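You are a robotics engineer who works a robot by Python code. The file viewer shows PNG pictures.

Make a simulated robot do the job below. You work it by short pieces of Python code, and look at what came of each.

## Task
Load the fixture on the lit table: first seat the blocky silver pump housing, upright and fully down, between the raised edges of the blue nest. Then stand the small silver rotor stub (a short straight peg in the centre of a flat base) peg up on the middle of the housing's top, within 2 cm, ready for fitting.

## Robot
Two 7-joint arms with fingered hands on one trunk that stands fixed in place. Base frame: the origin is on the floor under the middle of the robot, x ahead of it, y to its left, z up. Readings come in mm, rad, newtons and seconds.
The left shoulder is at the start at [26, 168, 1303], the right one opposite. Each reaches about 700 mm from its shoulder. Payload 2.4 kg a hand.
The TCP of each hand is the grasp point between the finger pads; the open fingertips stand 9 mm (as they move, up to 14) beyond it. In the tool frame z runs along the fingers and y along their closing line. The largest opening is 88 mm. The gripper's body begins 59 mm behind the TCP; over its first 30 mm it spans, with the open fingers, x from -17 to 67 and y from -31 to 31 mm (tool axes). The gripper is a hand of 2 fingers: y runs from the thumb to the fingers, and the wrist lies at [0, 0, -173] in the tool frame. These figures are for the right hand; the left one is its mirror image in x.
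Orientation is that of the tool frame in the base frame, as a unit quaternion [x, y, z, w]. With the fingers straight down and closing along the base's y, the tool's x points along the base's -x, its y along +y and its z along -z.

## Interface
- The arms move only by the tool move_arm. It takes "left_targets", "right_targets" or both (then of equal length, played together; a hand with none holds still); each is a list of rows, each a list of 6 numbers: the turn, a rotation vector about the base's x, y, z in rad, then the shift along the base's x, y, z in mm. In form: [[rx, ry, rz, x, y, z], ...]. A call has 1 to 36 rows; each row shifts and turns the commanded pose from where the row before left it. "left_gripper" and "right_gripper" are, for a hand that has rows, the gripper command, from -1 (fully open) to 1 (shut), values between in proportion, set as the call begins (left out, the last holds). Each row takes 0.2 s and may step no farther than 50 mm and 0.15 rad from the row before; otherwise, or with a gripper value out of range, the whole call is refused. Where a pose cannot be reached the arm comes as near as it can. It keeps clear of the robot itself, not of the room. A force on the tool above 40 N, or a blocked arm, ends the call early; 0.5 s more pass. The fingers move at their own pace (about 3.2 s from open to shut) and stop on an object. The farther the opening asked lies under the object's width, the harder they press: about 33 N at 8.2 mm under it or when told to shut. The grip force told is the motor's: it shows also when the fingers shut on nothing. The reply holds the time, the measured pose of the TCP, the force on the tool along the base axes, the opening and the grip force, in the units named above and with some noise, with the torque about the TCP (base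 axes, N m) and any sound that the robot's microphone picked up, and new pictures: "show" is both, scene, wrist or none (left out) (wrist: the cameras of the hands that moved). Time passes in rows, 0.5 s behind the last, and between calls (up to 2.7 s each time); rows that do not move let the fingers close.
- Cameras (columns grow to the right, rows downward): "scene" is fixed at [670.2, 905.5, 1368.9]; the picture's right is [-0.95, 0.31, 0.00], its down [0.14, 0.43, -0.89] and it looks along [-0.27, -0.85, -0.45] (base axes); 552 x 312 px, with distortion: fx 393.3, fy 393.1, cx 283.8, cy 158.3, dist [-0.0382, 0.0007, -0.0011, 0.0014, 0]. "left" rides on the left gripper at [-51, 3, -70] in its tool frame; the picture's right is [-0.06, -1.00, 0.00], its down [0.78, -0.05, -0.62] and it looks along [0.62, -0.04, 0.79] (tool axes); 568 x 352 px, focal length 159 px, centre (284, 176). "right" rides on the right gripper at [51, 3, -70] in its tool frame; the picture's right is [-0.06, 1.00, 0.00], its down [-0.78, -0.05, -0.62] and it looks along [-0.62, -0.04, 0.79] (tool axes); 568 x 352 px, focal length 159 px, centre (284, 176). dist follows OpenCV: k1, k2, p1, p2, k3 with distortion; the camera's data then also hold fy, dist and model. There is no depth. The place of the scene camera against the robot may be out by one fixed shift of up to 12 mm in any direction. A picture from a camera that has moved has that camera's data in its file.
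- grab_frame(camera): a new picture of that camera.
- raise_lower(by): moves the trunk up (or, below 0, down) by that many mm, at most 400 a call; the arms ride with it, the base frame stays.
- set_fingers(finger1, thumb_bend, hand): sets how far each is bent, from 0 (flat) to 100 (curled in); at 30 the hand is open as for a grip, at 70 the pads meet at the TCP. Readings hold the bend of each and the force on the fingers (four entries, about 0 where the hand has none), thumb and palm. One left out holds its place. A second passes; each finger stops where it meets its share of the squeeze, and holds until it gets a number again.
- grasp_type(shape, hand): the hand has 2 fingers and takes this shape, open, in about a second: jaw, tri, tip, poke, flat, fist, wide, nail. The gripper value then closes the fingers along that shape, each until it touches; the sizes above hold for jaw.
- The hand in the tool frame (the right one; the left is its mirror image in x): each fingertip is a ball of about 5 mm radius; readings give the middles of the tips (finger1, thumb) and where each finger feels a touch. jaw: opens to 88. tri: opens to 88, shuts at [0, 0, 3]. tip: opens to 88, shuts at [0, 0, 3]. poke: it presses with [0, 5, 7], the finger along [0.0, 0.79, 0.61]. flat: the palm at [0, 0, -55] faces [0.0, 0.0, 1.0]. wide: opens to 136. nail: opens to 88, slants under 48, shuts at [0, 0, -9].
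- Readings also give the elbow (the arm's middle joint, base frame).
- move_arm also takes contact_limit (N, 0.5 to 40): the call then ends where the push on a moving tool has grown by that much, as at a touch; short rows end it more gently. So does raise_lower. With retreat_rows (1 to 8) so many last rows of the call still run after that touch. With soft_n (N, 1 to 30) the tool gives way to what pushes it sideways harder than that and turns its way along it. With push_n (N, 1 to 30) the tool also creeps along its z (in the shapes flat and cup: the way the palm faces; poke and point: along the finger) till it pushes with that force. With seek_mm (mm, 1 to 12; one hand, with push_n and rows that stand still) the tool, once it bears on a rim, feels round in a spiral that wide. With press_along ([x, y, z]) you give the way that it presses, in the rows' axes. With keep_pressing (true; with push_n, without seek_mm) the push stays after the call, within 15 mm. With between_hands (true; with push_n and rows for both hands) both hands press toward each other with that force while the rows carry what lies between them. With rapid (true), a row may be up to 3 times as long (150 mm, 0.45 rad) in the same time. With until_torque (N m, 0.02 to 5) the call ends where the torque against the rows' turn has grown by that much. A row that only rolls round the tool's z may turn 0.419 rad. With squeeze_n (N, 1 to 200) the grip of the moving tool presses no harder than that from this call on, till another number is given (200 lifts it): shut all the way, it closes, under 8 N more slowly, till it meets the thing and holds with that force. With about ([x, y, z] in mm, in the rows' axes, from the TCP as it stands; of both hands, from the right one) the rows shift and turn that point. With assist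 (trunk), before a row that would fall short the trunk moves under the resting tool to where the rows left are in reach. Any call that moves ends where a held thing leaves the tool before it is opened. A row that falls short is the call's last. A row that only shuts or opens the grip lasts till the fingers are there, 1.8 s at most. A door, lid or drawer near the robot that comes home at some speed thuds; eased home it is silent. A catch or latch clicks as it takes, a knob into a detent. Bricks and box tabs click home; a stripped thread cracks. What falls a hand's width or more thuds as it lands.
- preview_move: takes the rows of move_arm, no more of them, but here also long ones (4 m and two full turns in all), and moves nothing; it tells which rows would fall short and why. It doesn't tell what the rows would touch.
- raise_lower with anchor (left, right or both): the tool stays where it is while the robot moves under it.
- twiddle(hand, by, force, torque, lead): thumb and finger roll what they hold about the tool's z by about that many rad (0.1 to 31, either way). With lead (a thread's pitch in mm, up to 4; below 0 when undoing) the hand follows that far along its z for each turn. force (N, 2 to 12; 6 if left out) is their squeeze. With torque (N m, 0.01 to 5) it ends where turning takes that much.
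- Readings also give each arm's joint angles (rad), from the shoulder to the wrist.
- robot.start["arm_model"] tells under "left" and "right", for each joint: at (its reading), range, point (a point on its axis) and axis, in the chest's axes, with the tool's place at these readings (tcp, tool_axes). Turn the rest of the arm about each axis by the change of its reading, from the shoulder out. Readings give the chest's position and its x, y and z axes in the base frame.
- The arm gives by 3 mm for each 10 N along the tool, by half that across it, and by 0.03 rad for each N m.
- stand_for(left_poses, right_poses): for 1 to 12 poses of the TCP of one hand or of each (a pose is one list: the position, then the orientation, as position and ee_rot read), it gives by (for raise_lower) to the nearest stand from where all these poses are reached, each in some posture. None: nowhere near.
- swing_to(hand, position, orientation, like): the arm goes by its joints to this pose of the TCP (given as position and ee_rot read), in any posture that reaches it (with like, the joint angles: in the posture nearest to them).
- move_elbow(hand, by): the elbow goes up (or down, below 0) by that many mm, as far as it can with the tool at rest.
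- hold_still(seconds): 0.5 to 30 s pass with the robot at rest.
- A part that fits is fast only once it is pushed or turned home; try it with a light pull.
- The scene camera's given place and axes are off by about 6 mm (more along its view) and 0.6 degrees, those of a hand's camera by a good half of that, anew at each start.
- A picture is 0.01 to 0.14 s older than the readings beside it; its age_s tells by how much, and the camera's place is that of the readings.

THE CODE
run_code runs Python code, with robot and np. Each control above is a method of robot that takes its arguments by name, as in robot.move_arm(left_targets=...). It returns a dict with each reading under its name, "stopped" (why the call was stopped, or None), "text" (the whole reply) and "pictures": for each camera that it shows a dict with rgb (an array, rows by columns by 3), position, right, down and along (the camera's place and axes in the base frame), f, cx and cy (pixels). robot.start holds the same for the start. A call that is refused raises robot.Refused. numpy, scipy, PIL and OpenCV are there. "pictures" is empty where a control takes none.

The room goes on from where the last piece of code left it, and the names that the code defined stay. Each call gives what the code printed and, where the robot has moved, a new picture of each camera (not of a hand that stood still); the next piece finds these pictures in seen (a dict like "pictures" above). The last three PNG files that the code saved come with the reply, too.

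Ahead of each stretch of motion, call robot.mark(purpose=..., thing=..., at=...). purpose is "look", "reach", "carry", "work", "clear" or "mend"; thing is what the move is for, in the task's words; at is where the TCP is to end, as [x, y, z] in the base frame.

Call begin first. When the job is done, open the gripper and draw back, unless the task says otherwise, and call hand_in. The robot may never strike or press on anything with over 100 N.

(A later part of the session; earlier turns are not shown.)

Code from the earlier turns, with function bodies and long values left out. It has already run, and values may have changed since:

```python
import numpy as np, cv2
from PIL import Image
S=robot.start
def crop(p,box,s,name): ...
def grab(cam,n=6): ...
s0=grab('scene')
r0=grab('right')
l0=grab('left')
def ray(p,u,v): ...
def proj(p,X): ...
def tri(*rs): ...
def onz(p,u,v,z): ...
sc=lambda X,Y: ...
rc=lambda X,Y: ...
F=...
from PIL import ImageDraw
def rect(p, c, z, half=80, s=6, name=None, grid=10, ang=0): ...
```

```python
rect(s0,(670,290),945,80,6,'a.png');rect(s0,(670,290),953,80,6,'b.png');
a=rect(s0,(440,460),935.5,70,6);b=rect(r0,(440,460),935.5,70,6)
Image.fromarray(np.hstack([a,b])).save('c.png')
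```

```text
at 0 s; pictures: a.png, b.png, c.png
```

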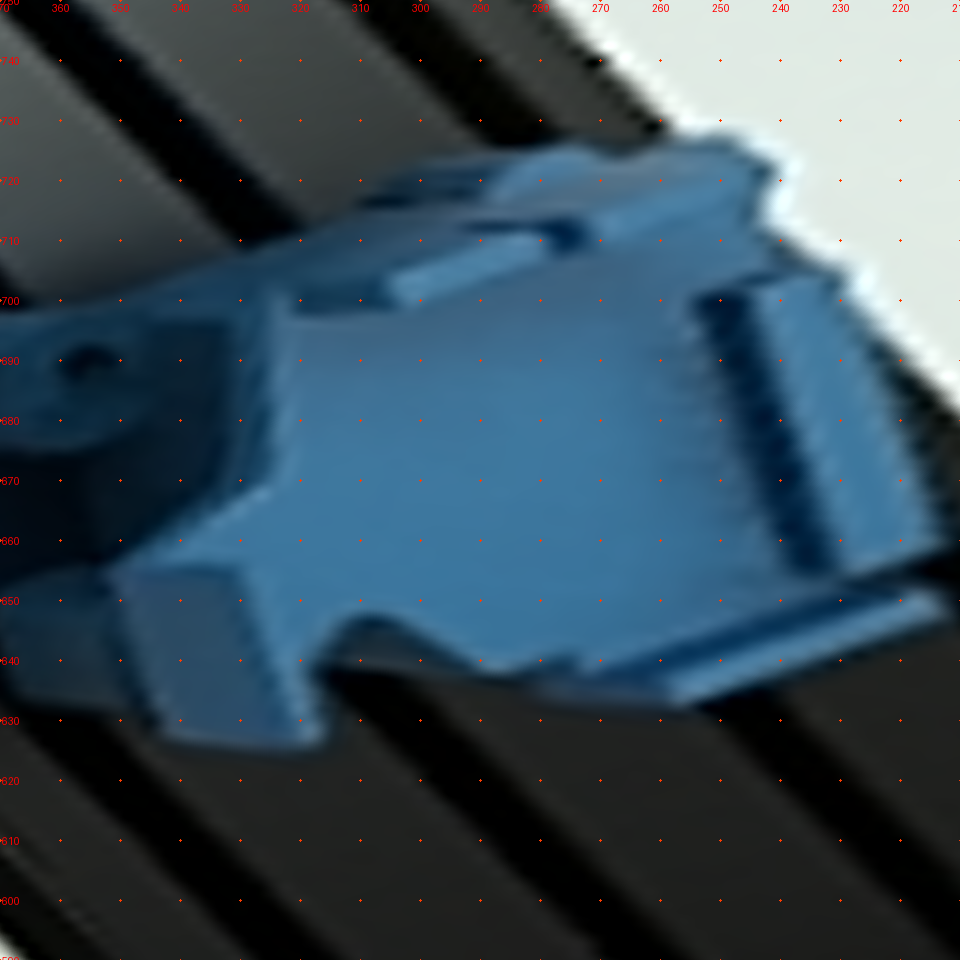

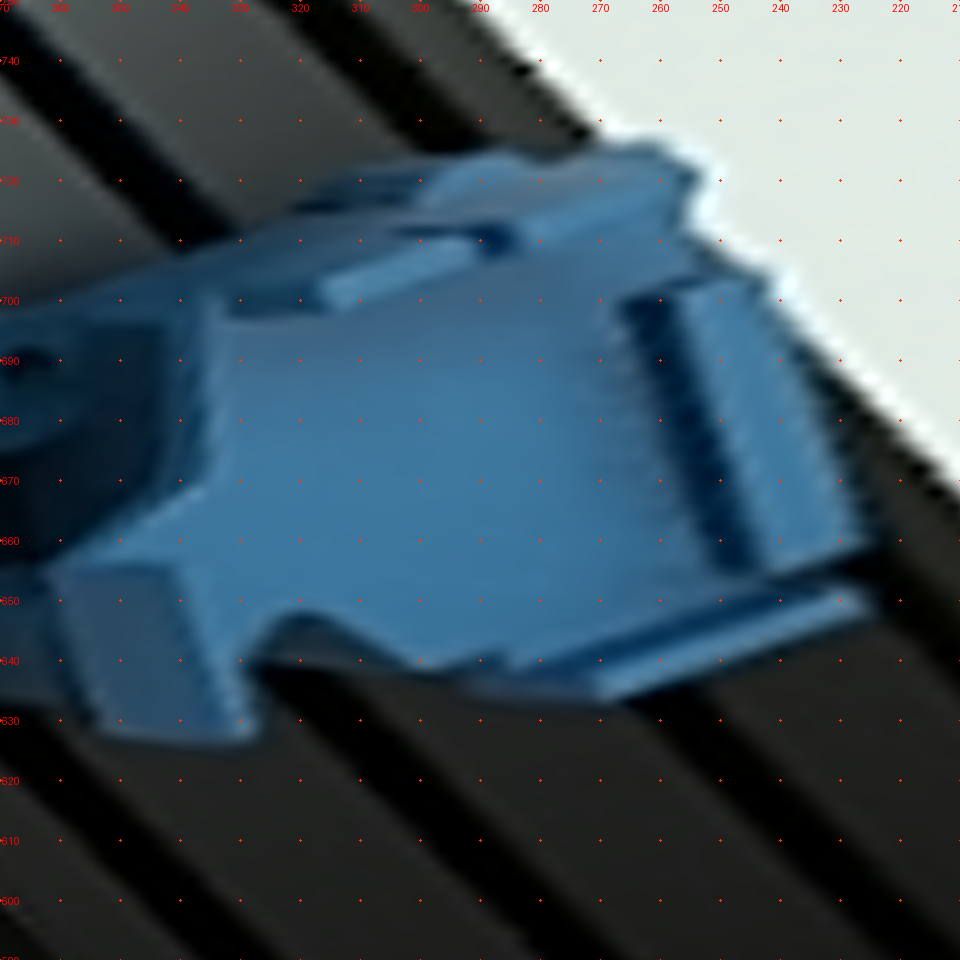

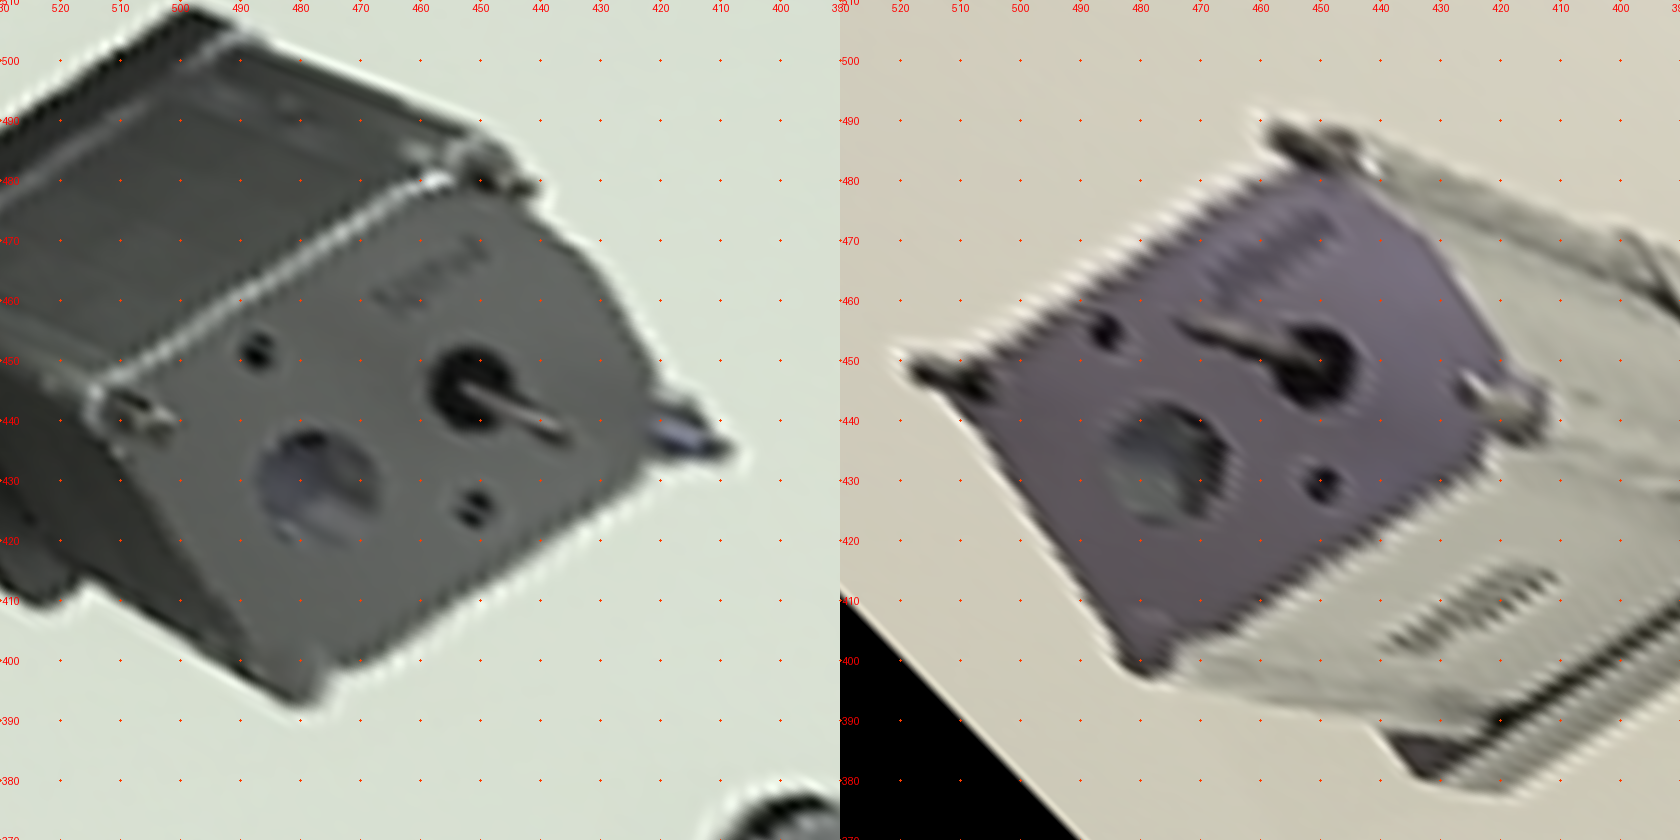

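```python
from scipy.spatial.transform import Rotation as R
R0=R.from_quat([0,1,0,0])
def ori(yaw): return R.from_euler('z',yaw,degrees=True)*R0
def pose(p,r): return list(map(float,p))+list(map(float,r.as_quat()))
H=[440,463,915];N=[670,295,985];ST=[333,344,900]
for nm,p,ys in [('H',H,[-58.5,121.5,31.5,-148.5]),('N',N,[-71.5,108.5,18.5,-161.5]),('S',ST,[0,-90,180])]:
    for y in ys:
        try:
            r=robot.stand_for(left_poses=[pose(p,ori(y))]);print(nm,y,r['text'] if isinstance(r,dict) else r)
        except Exception as e: print(nm,y,e)
for y in [-71.5,108.5]:
    r=robot.stand_for(right_poses=[pose(N,ori(y))]);print('R N',y,r)
```

```text
H -58.5 by: -300.0
H 121.5 by: -300.0
H 31.5 by: -300.0
H -148.5 by: -300.0
N -71.5 by: None
N 108.5 by: None
N 18.5 by: None
N -161.5 by: None
S 0 by: 0.0
S -90 by: 0.0
S 180 by: 0.0
R N -71.5 {'stopped': None, 'text': 'by: None', 'by': None, 'pictures': {}}
R N 108.5 {'stopped': None, 'text': 'by: None', 'by': None, 'pictures': {}}
at 0 s; pictures: scene
```

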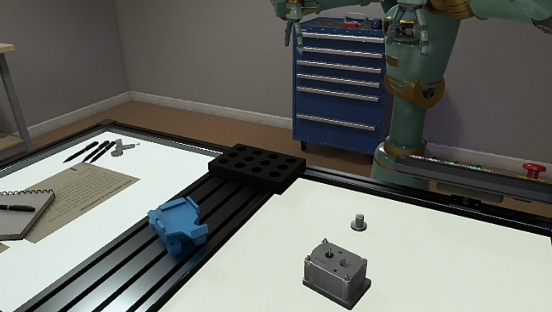

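```python
def lean(yaw,head,t):
    # fingers point toward heading 'head' by t degrees from straight down
    h=np.radians(head);ax=np.array([np.sin(h),-np.cos(h),0])
    return R.from_rotvec(ax*np.radians(t))*ori(yaw)
print(lean(0,0,30).as_matrix())
for y in [18.5,-161.5,-71.5,108.5]:
    print(y,[(t,robot.stand_for(left_poses=[pose(N,lean(y,18.5,t))])['by']) for t in [10,20,30,40,50,60,70,80,90]])
for y in [18.5,-161.5]:
    print('R',y,[(t,robot.stand_for(right_poses=[pose(N,lean(y,18.5,t))])['by']) for t in [30,50,70,90]])
for x in range(480,680,20):
    print(x,robot.stand_for(left_poses=[pose([x,295,985],ori(0))])['by'])
```

```text
[[-0.9  0.   0.5]
 [ 0.   1.   0. ]
 [-0.5  0.  -0.9]]
18.5 [(10, None), (20, None), (30, None), (40, None), (50, None), (60, -300.0), (70, -300.0), (80, -400.0), (90, -400.0)]
-161.5 [(10, None), (20, None), (30, None), (40, None), (50, None), (60, -300.0), (70, -300.0), (80, -400.0), (90, -400.0)]
-71.5 [(10, None), (20, None), (30, None), (40, None), (50, None), (60, -300.0), (70, -300.0), (80, -400.0), (90, -400.0)]
108.5 [(10, None), (20, None), (30, None), (40, None), (50, None), (60, -300.0), (70, -300.0), (80, -400.0), (90, -400.0)]
R 18.5 [(30, None), (50, None), (70, None), (90, None)]
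R -161.5 [(30, None), (50, None), (70, None), (90, None)]
480 -200.0
500 -200.0
520 -200.0
540 None
560 None
580 None
600 None
620 None
640 None
660 None
at 0 s; pictures: scene
```

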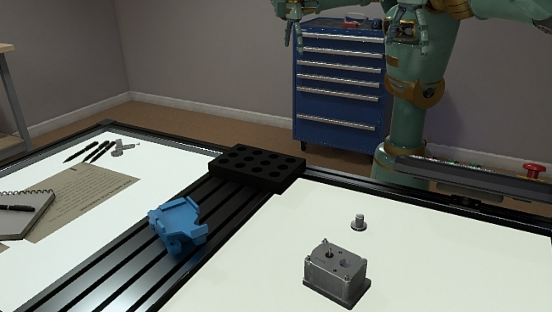

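```python
crop(s0,(380,135,552,225),8,'a.png')
crop(l0,(195,95,345,210),8,'b.png')
crop(r0,(450,95,505,150),18,'c.png')
print('estop',tri(ray(s0,1603/3,500/3),ray(l0,700/3,577/3)))
print('green',tri(ray(s0,1425/3,496/3),ray(l0,858/3,539/3)),tri(ray(s0,1358/3,484/3),ray(l0,896/3,514/3)))
print('red',tri(ray(s0,1297/3,473/3),ray(l0,937/3,486/3)))
for u,v in [(657,487),(1185,100),(0,5)]: print('lit edge',onz(l0,u/3,v/3,883))
for u,v in [(1030,0),(712,410),(640,570)]: print('outer edge',onz(r0,u/3,v/3,900))
print('cab',onz(s0,912/3,452/3,0),onz(s0,1115/3,495/3,0))
```

```text
estop (array([  48.8,  450.2, 1029.4]), [7.146152876784376, 7.146152876784211])
green (array([ 51.2, 321.4, 970.3]), [4.278521116823611, 4.278521116823803]) (array([ 83.4, 290.2, 970.7]), [2.960518137984639, 2.9605181379844576])
red (array([114.1, 259.7, 970.3]), [2.904529330451244, 2.90452933045108])
lit edge [ 41.6 529.  883. ]
lit edge [369.8 126.6 883. ]
lit edge [366.6 856.6 883. ]
outer edge [252.9 109.9 900. ]
outer edge [457.  -99.7 900. ]
outer edge [ 620.1 -212.3  900. ]
cab [ -351.5 -1736.2     0. ] [ -744.8 -1351.8     0. ]
at 0 s; pictures: a.png, b.png, c.png
```

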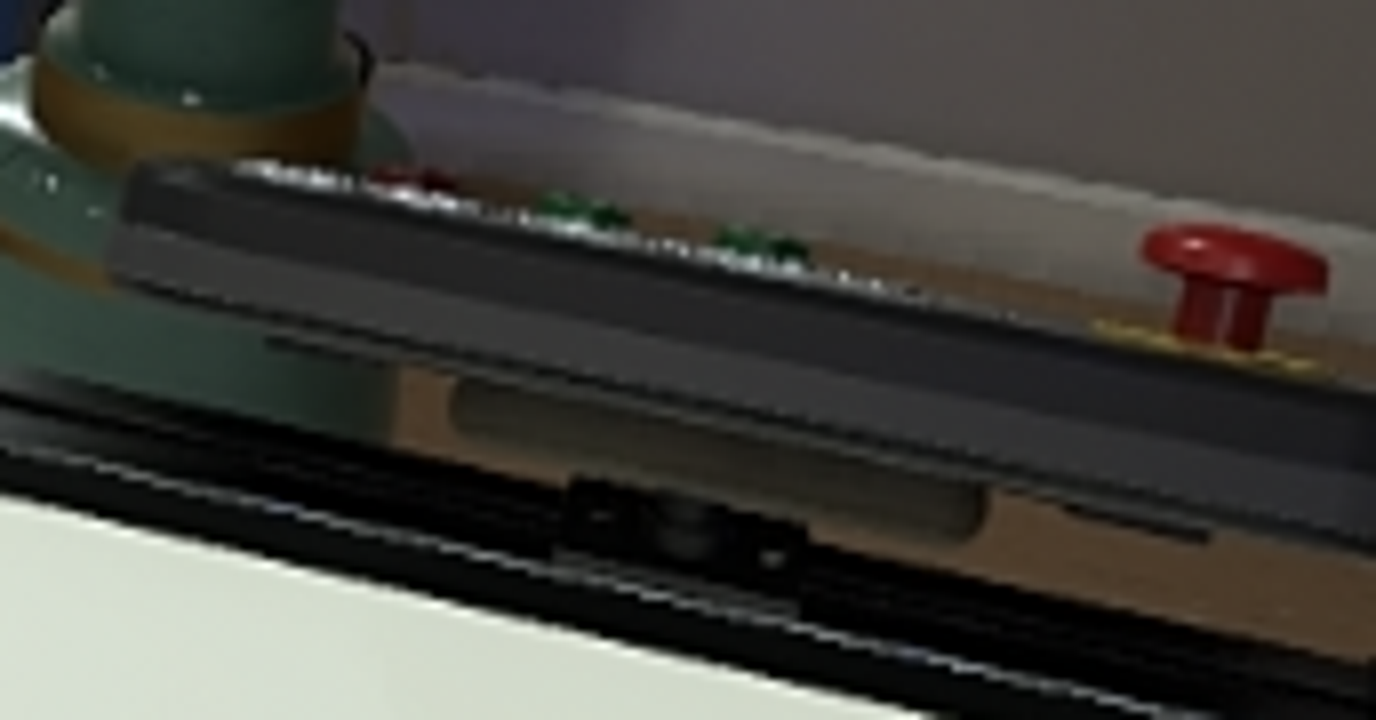

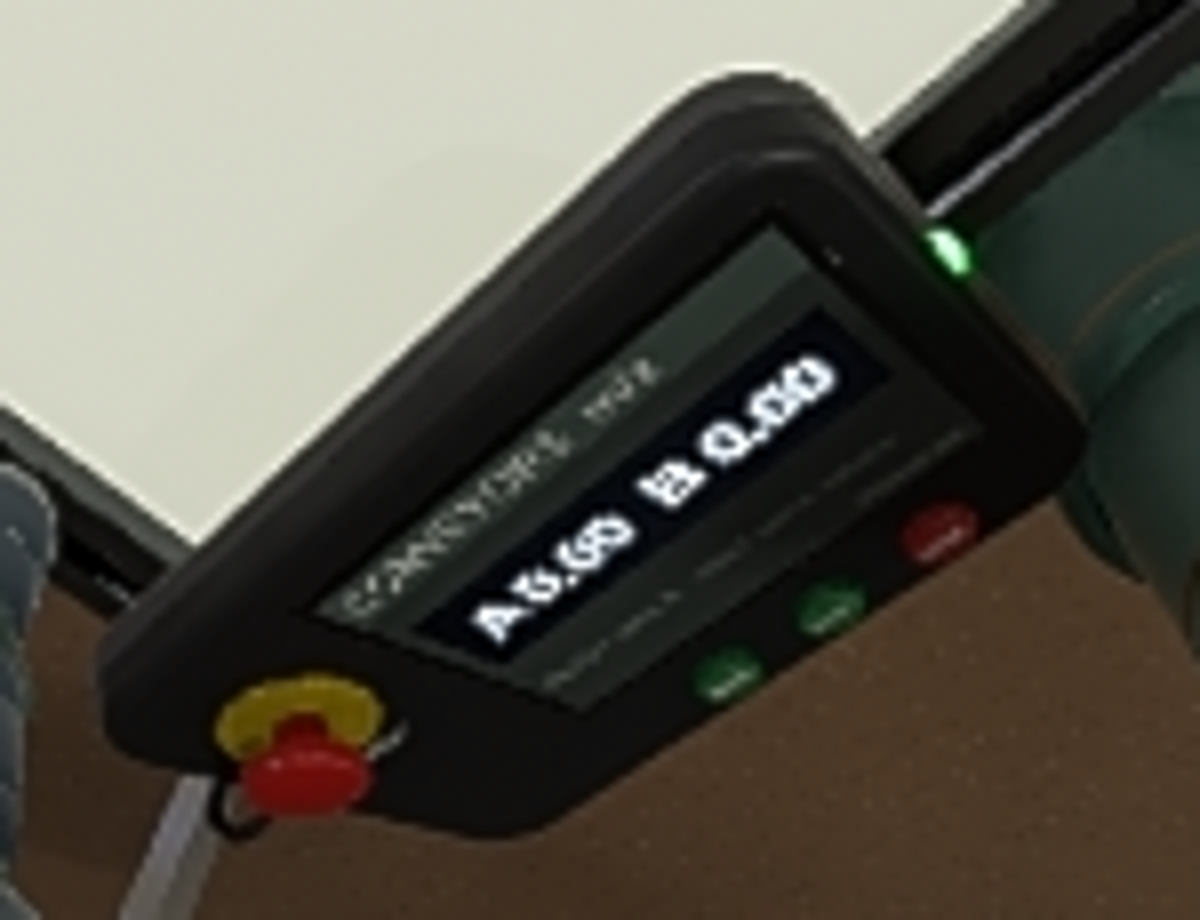

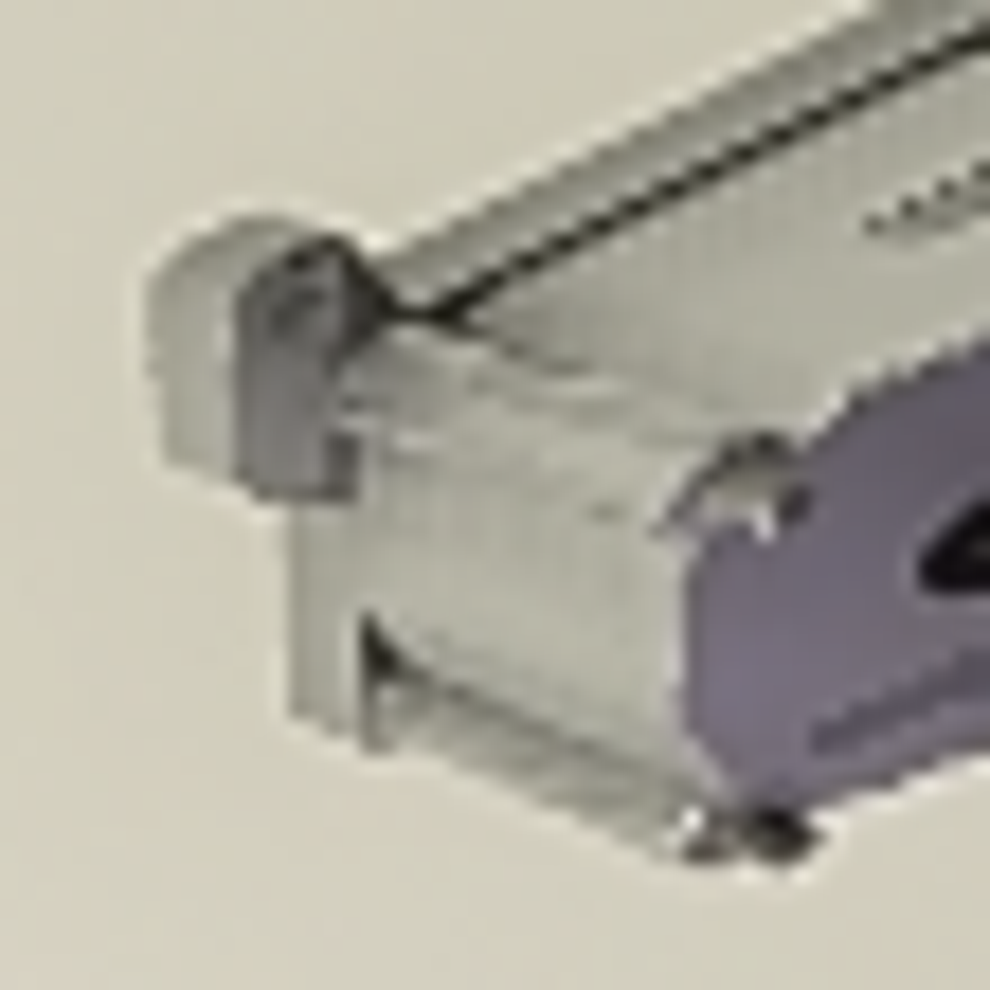

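```python
Tp=np.array(S['left_position']);TR=R.from_quat(S['left_ee_rot']).as_matrix()
def toolplane(p,u,v,x,Tp=Tp,TR=TR):
    o,d=ray(p,u,v);o=TR.T@(o-Tp);d=TR.T@d
    return o+d*(x-o[0])/d[0]
for nm,(u,v),x in [('j3',(545,503),-7),('j2',(522,599),-9),('base',(595,850),0),('j3',(1094,530),-7),('j2',(1098,616),-9),('base',(1015,850),0),('tip',(575,470),0),('tip',(1072,497),0)]:
    print(nm,toolplane(l0,u/3,v/3,x))
for u,v in [(603,475),(598,520),(592,570),(592,612),(612,660),(648,755),(652,790),(1045,500),(1048,550),(1040,610),(1040,640),(1000,700),(958,770)]:
    print((u,v),toolplane(l0,u/3,v/3,0))
crop(l0,(140,140,400,300),6,'a.png')
crop(s0,(265,0,440,65),9,'b.png')
for a,b in [((170,170),(770,150)),((240,165),(775,225))]:
    print(tri(ray(s0,380+a[0]/8,135+a[1]/8),ray(l0,195+b[0]/8,95+b[1]/8)))
AM=S['arm_model']
def fk(q,cp,ca,side='left'):
    m=AM[side];Rm=np.eye(3);t=np.zeros(3);pts=[]
    for i in range(7):
        p=np.array(m['point'][i]);a=np.array(m['axis'][i]);a/=np.linalg.norm(a)
        pts.append(Rm@p+t)
        Ri=R.from_rotvec(a*(q[i]-m['at'][i])).as_matrix()
        t=Rm@(p-Ri@p)+t;Rm=Rm@Ri
    C=np.array(ca).T
    return C@(Rm@np.array(m['tcp'])+t)+cp,C@Rm@np.array(m['tool_axes']).T,np.array(pts)@C.T+cp
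print(fk(S['left_joint angles'],np.array(S['chest position']),S['chest axes']))
for q4 in [0.035,0.1,0.2,0.3,0.4,0.5,0.6,0.7,0.8,1,2.5]:
    q=list(S['left_joint angles']);q[3]=q4
    pts=fk(q,np.array(S['chest position']),S['chest axes'])[2];print(q4,np.linalg.norm(pts[5]-pts[1]))
```

```text
j3 [ -7.   46.9 -12.9]
j2 [ -9.   38.5 -33.8]
base [  0.   23.8 -55.4]
j3 [ -7.  -37.  -12.8]
j2 [ -9.  -28.6 -32.6]
base [  0.  -15.  -54.6]
tip [ 0.  53.6  7.3]
tip [  0.  -43.3   7. ]
(603, 475) [ 0.  47.8  6.1]
(598, 520) [ 0.  43.1 -7.6]
(592, 570) [  0.   39.1 -19.5]
(592, 612) [  0.   35.7 -27.6]
(612, 660) [ -0.   30.2 -35.1]
(648, 755) [  0.   22.  -46.6]
(652, 790) [  0.   20.4 -50.1]
(1045, 500) [  0.  -37.3   5.5]
(1048, 550) [  0.  -32.9  -9.8]
(1040, 610) [  0.  -27.1 -23.7]
(1040, 640) [  0.  -25.4 -29.2]
(1000, 700) [  0.  -17.5 -38.7]
(958, 770) [  0.  -10.8 -47.2]
(array([ 245.3,  326. , 1026.4]), [1.899098231129094, 1.8990982311290925])
(array([ 226.5,  324.2, 1023.6]), [4.059631968416902, 4.0596319684168245])
(array([ 274.9,  336.6, 1233.5]), array([[-1.,  0.,  0.],
       [ 0.,  1.,  0.],
       [-0.,  0., -1.]]), array([[  25.4,  103.9, 1302.6],
       [  25.4,  168. , 1302.6],
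       [  31.8,  248.7, 1297.4],
       [  71.3,  435.9, 1297.6],
       [ 145.4,  420.2, 1335.2],
       [ 274.6,  336.5, 1406.6],
       [ 274.7,  336.6, 1351.5]]))
0.035 520.9591681106782
0.1 522.1727221660625
0.2 522.9643278960697
0.3 522.4509296703225
0.4 520.6338314994323
0.5 517.5176091347188
0.6 513.1100989548186
0.7 507.42237923045207
0.8 500.4687438804708
1 482.8367715659991
2.5 217.00898866971514
at 0 s; pictures: a.png, b.png
```

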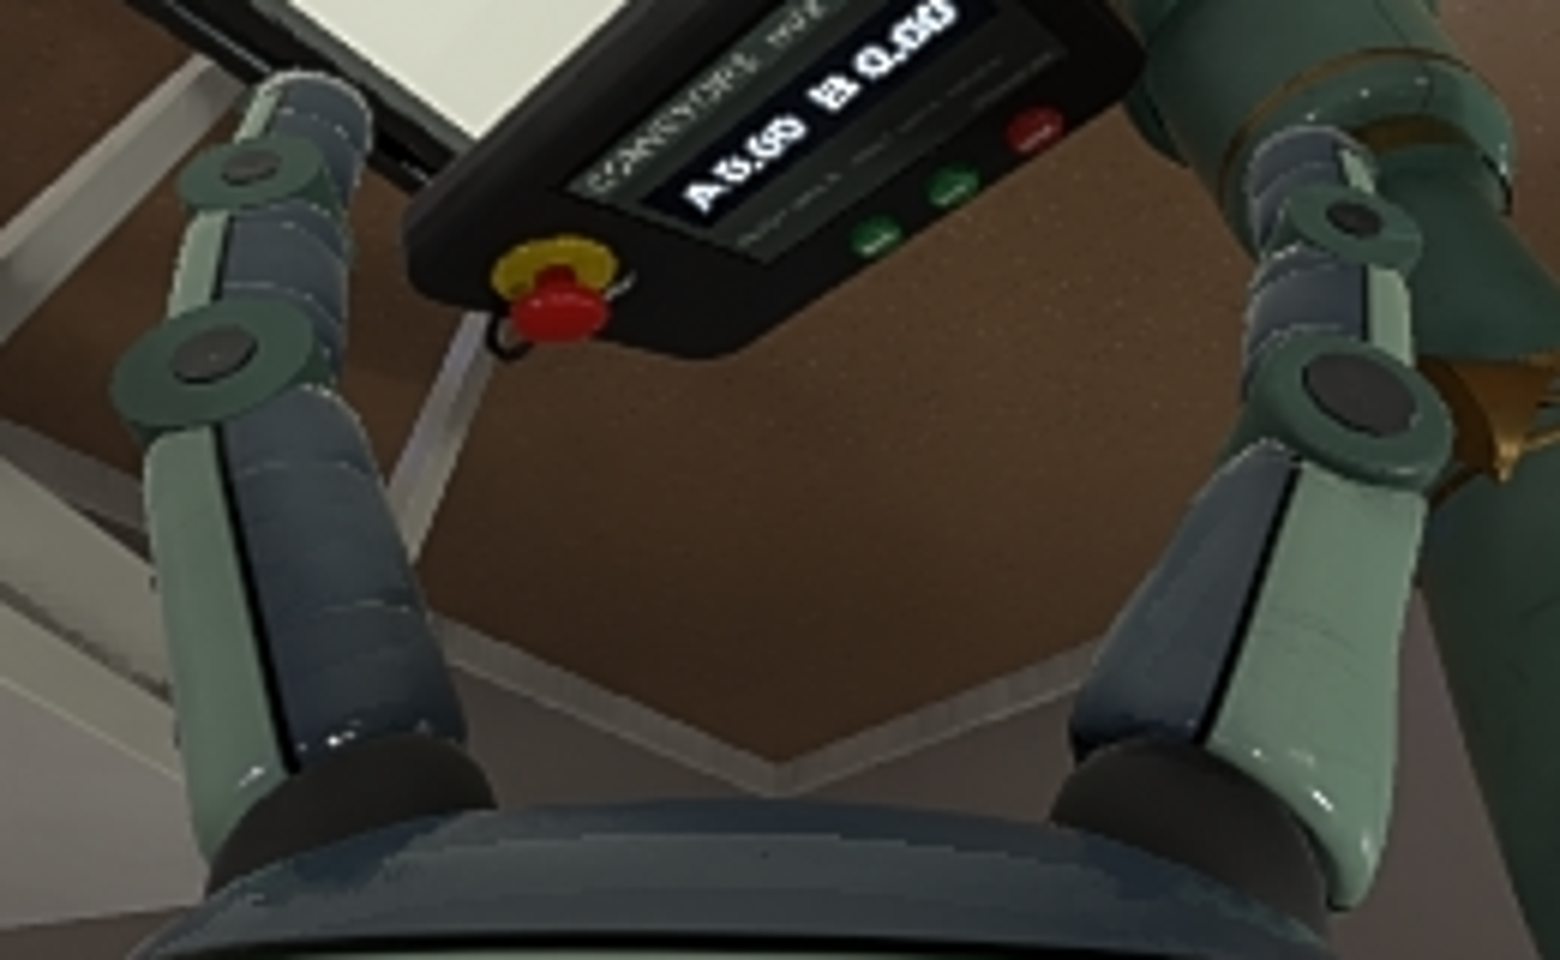

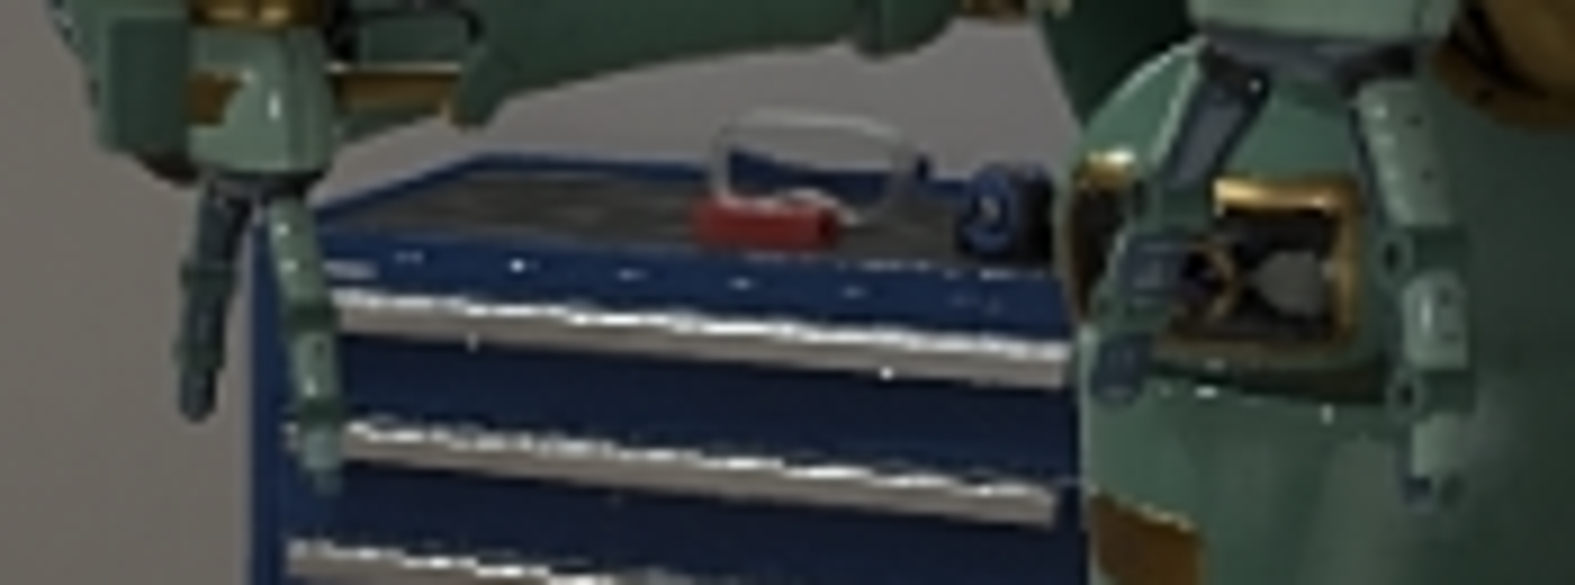

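```python
import time
t0=time.time()
for z in [1400,1200,985,800,650,500,350]:
    lo,hi=350,900;by=None
    while hi-lo>6:
        m=(lo+hi)/2;b=robot.stand_for(left_poses=[pose([m,168,z],ori(0))])['by']
        if b is None: hi=m
        else: lo=m;by=b
    print(z,lo,by,time.time()-t0)
def row(p0,r0_,p1,r1): return list((r1*r0_.inv()).as_rotvec())+list(np.array(p1,float)-np.array(p0,float))
for t in [0,40,50,60]:
    r=robot.preview_move(left_targets=[row(Tp,R.from_matrix(TR),N,lean(18.5,18.5,t))]);print(t,r['text'])
```

```text
1400 513.28125 300.0 0.9101343154907227
1200 517.578125 100.0 1.8376929759979248
985 534.765625 -200.0 2.755556583404541
800 569.140625 -400.0 3.624246120452881
650 599.21875 -500.0 4.47881817817688
500 586.328125 -500.0 5.338191270828247
350 517.578125 -500.0 6.16536545753479
0 left hand would fall short: row 1 (row 1: the arm is stretched; short by 167.0 mm and 0.122 rad; no clear posture reaches the last pose from here; with assist the robot looks for a place from which the rows are in reach)
left fingertips at the last pose, as now bent (base frame): [[653.0, 340.0, 984.0], [684.0, 246.0, 984.0]]
40 left hand would fall short: row 1 (row 1: the arm is stretched; short by 67.0 mm and 0.105 rad; the last pose is in reach with the trunk moved by -250.0 mm; with assist the robot looks for a place from which the rows are in reach)
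left fingertips at the last pose, as now bent (base frame): [[654.0, 341.0, 985.0], [686.0, 247.0, 985.0]]
50 left hand would fall short: row 1 (row 1: the arm is stretched; short by 47.0 mm and 0.087 rad; the last pose is in reach with the trunk moved by -150.0 mm; with assist the robot looks for a place from which the rows are in reach)
left fingertips at the last pose, as now bent (base frame): [[655.0, 341.0, 985.0], [686.0, 247.0, 985.0]]
60 left hand would fall short: row 1 (row 1: the arm is stretched; short by 37.0 mm and 0.07 rad; the last pose is in reach with the trunk moved by -100.0 mm; with assist the robot looks for a place from which the rows are in reach)
left fingertips at the last pose, as now bent (base frame): [[655.0, 341.0, 986.0], [686.0, 247.0, 986.0]]
at 0 s; pictures: scene
```

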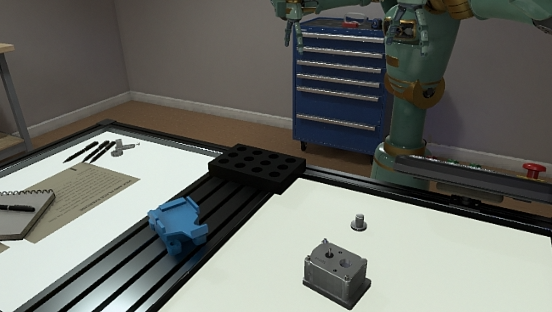

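```python
import re
def pv(p,r):
    x=robot.preview_move(left_targets=[row(Tp,R.from_matrix(TR),p,r)]);m=re.search(r'moved by (-?[\d.]+)',x['text'])
    return float(m.group(1)) if m else x['text'][:150] if 'no clear' not in x['text'] else None
print(robot.preview_move(left_targets=[row(Tp,R.from_matrix(TR),[440,463,928],ori(-148.5))]))
for t in [25,30,33,36,40,43,46,50,55]:
    print(t,pv([670,295,990],lean(18.5,18.5,t)),pv([670,295,1015],lean(18.5,18.5,t)))
print(pv([488,382,928],ori(18.5)),pv([488,382,928],lean(18.5,18.5,45)))
```

```text
{'stopped': None, 'text': 'left hand would fall short: row 1 (row 1: the arm is stretched; short by 27.0 mm and 0.175 rad; the last pose is in reach with the trunk moved by -100.0 mm; with assist the robot looks for a place from which the rows are in reach)\nleft fingertips at the last pose, as now bent (base frame): [[464.0, 420.0, 927.0], [412.0, 504.0, 927.0]]', 'left hand would fall short': 'row 1 (row 1: the arm is stretched; short by 27.0 mm and 0.175 rad; the last pose is in reach with the trunk moved by -100.0 mm; with assist the robot looks for a place from which the rows are in reach)', 'left fingertips at the last pose, as now bent (base frame)': [[464.0, 420.0, 927.0], [412.0, 504.0, 927.0]], 'pictures': {}}
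25 None None
30 None None
33 None None
36 None None
40 -250.0 None
43 -200.0 -200.0
46 -150.0 -150.0
50 -150.0 -100.0
55 -100.0 -100.0
-100.0 every row is in reach
left fingertips at the last pose, as now bent (base frame): [[473.0, 428.0, 928.0], [504.0, 334.0, 928.0]]
at 0 s; pictures: scene
```

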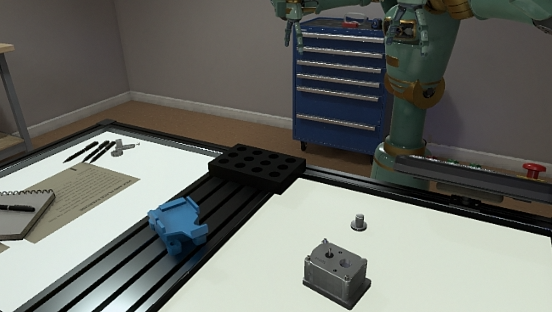

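```python
def show(r,side='left'):
    global last
    last=r
    print('stop',r['stopped'],'t',r['clock'])
    for k in ['position','ee_rot','wrist_force','ft_torque','finger_gap','grip_force','joint angles','elbow','finger forces','fingertips']:
        print(' ',k,r.get(side+'_'+k))
    print('  chest',r.get('chest position'))
    for k in r:
        if not k.startswith(('left_','right_')) and k not in('stopped','text','clock','pictures','chest position','chest axes','trunk travel left (down, up)'): print(' ',k,r[k])
        elif k.startswith(side) and k not in S: print(' ',k,r[k])
robot.mark(purpose='reach',thing='pump housing',at=[440,463,928])
r=robot.raise_lower(by=-150);show(r);print(r['chest axes'],r['right_position'])
s1=grab('scene');r1=grab('right');l1=grab('left');st1=r
crop(r1,(340,90,568,300),6,'a.png')
```

```text
stop None t 2.4
  position [277.7, 339.2, 1083.3]
  ee_rot [0.0, 1.0, -0.001, -0.001]
  wrist_force [-0.1, -0.2, -0.4]
  ft_torque [-0.03, -0.02, -0.03]
  finger_gap 88.1
  grip_force 0.1
  joint angles [0.796, 1.543, -0.288, 2.086, 1.777, -1.958, 2.142]
  elbow [67.2, 439.3, 1156.0]
  finger forces [0.0, 0.0, 0.1, 0.0, 0.0, 0.0]
  fingertips [[-0.5, 48.9, 3.7], [-0.1, -49.4, 2.6]]
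  chest [20.6, 0.7, 1152.5]
[[0.9972, -0.0001, -0.0742], [0.0, 1.0, -0.0015], [0.0742, 0.0015, 0.9972]] [357.1, 15.3, 1026.2]
at 2 s; pictures: scene, right, left, a.png
```

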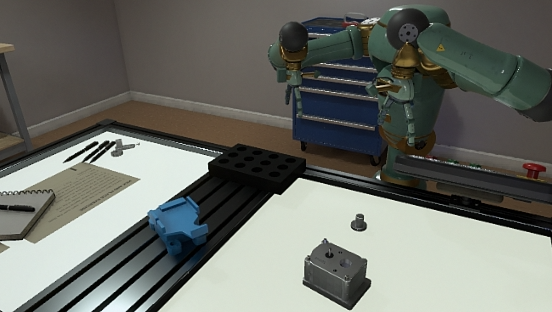

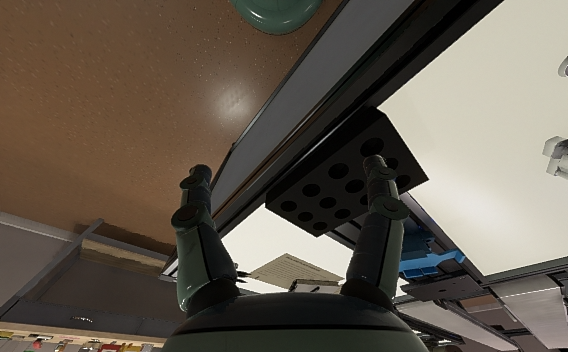

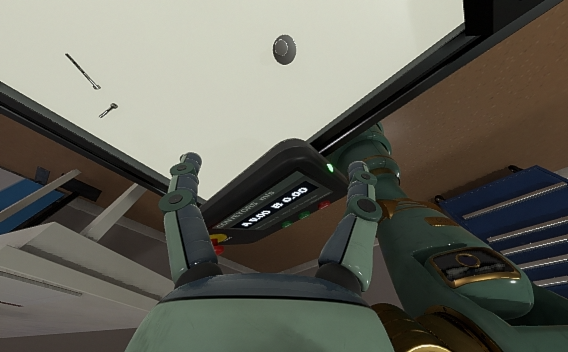

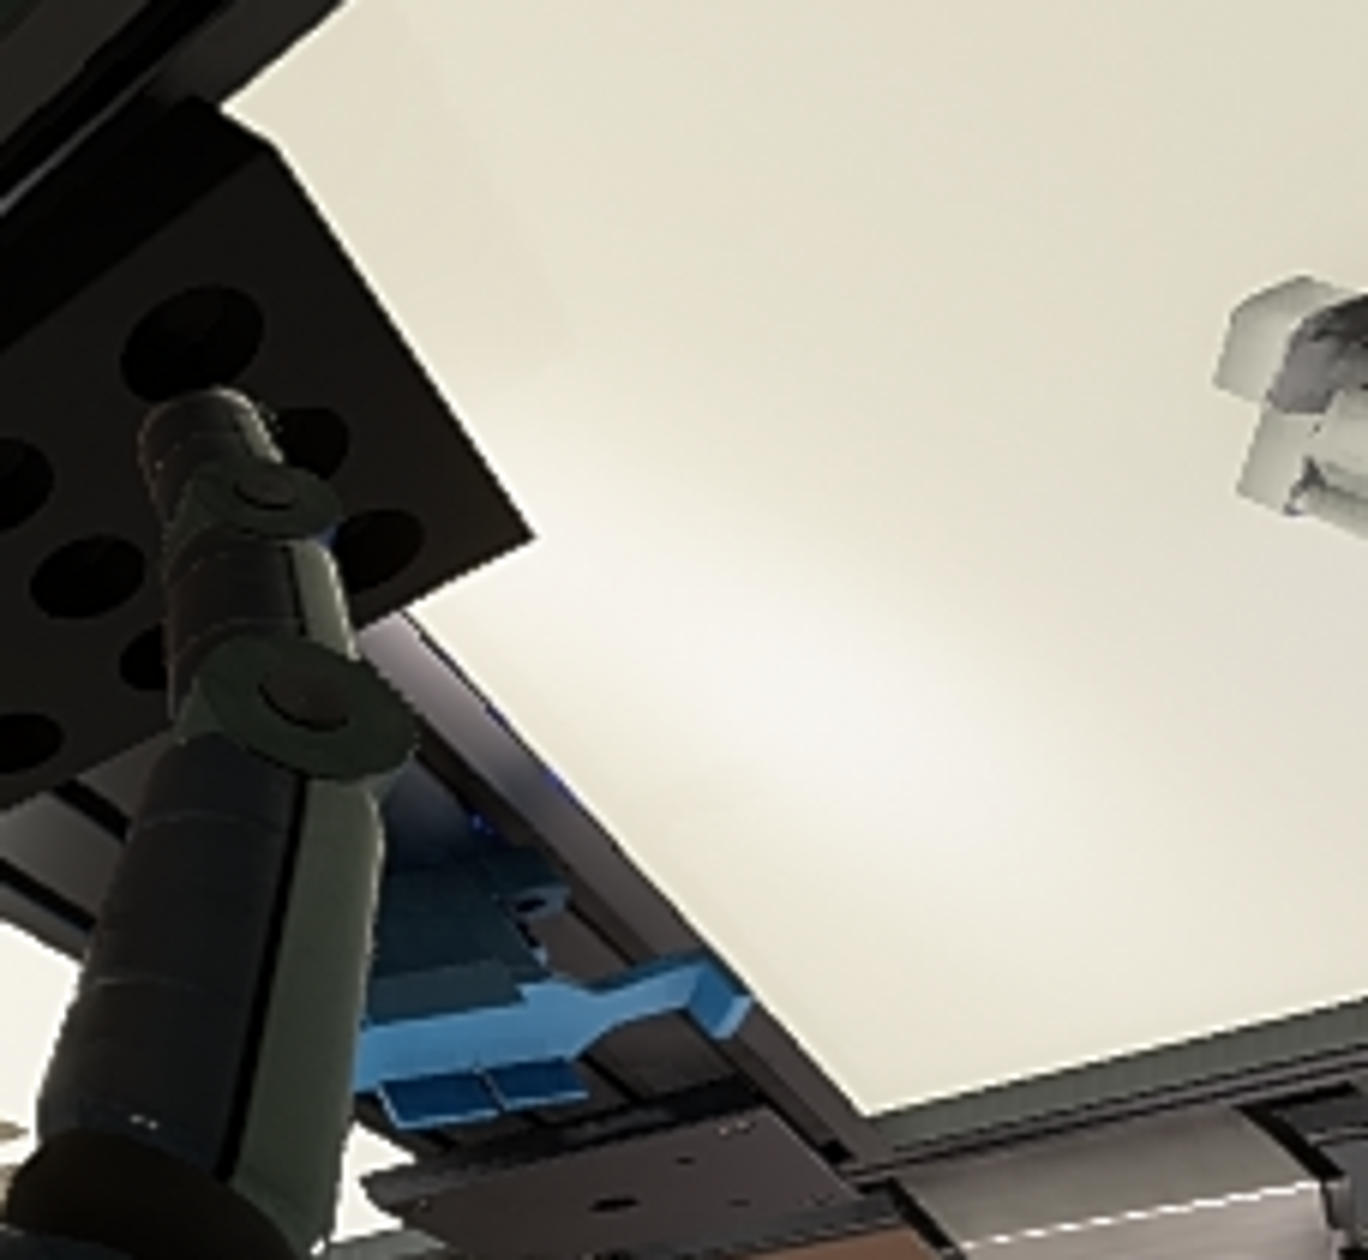

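```python
for k,a,b in [('ear bot',(165,462),(1213,383)),('ear top',(245,495),(1266,400)),('fl bot',(292,715),(1236,490)),('fl top',(368,752),(1288,515))]:
    print(k,tri(ray(r0,450+a[0]/18,95+a[1]/18),ray(r1,340+b[0]/6,90+b[1]/6)))
a=rect(r0,(460,430),883,50,8);b=rect(r1,(460,430),883,50,8)
Image.fromarray(np.hstack([a,b])).save('a.png')
def gam(p,g=0.6):
    q=dict(p);q['rgb']=(255*(p['rgbf']/255)**g).astype(np.uint8);return q
crop(gam(r1),(390,222,475,287),16,'b.png')
crop(gam(s1,0.8),(140,190,215,260),16,'c.png')
```

```text
ear bot (array([459.1, 418.2, 875.6]), [0.39716051152141413, 0.39716051152142606])
ear top (array([460.8, 423.5, 882.8]), [0.856343240693973, 0.8563432406940428])
fl bot (array([495.7, 455.5, 876.8]), [0.2979946497050638, 0.297994649704924])
fl top (array([496.1, 456. , 887.9]), [0.29695036462874924, 0.29695036462874635])
at 2 s; pictures: a.png, b.png, c.png
```

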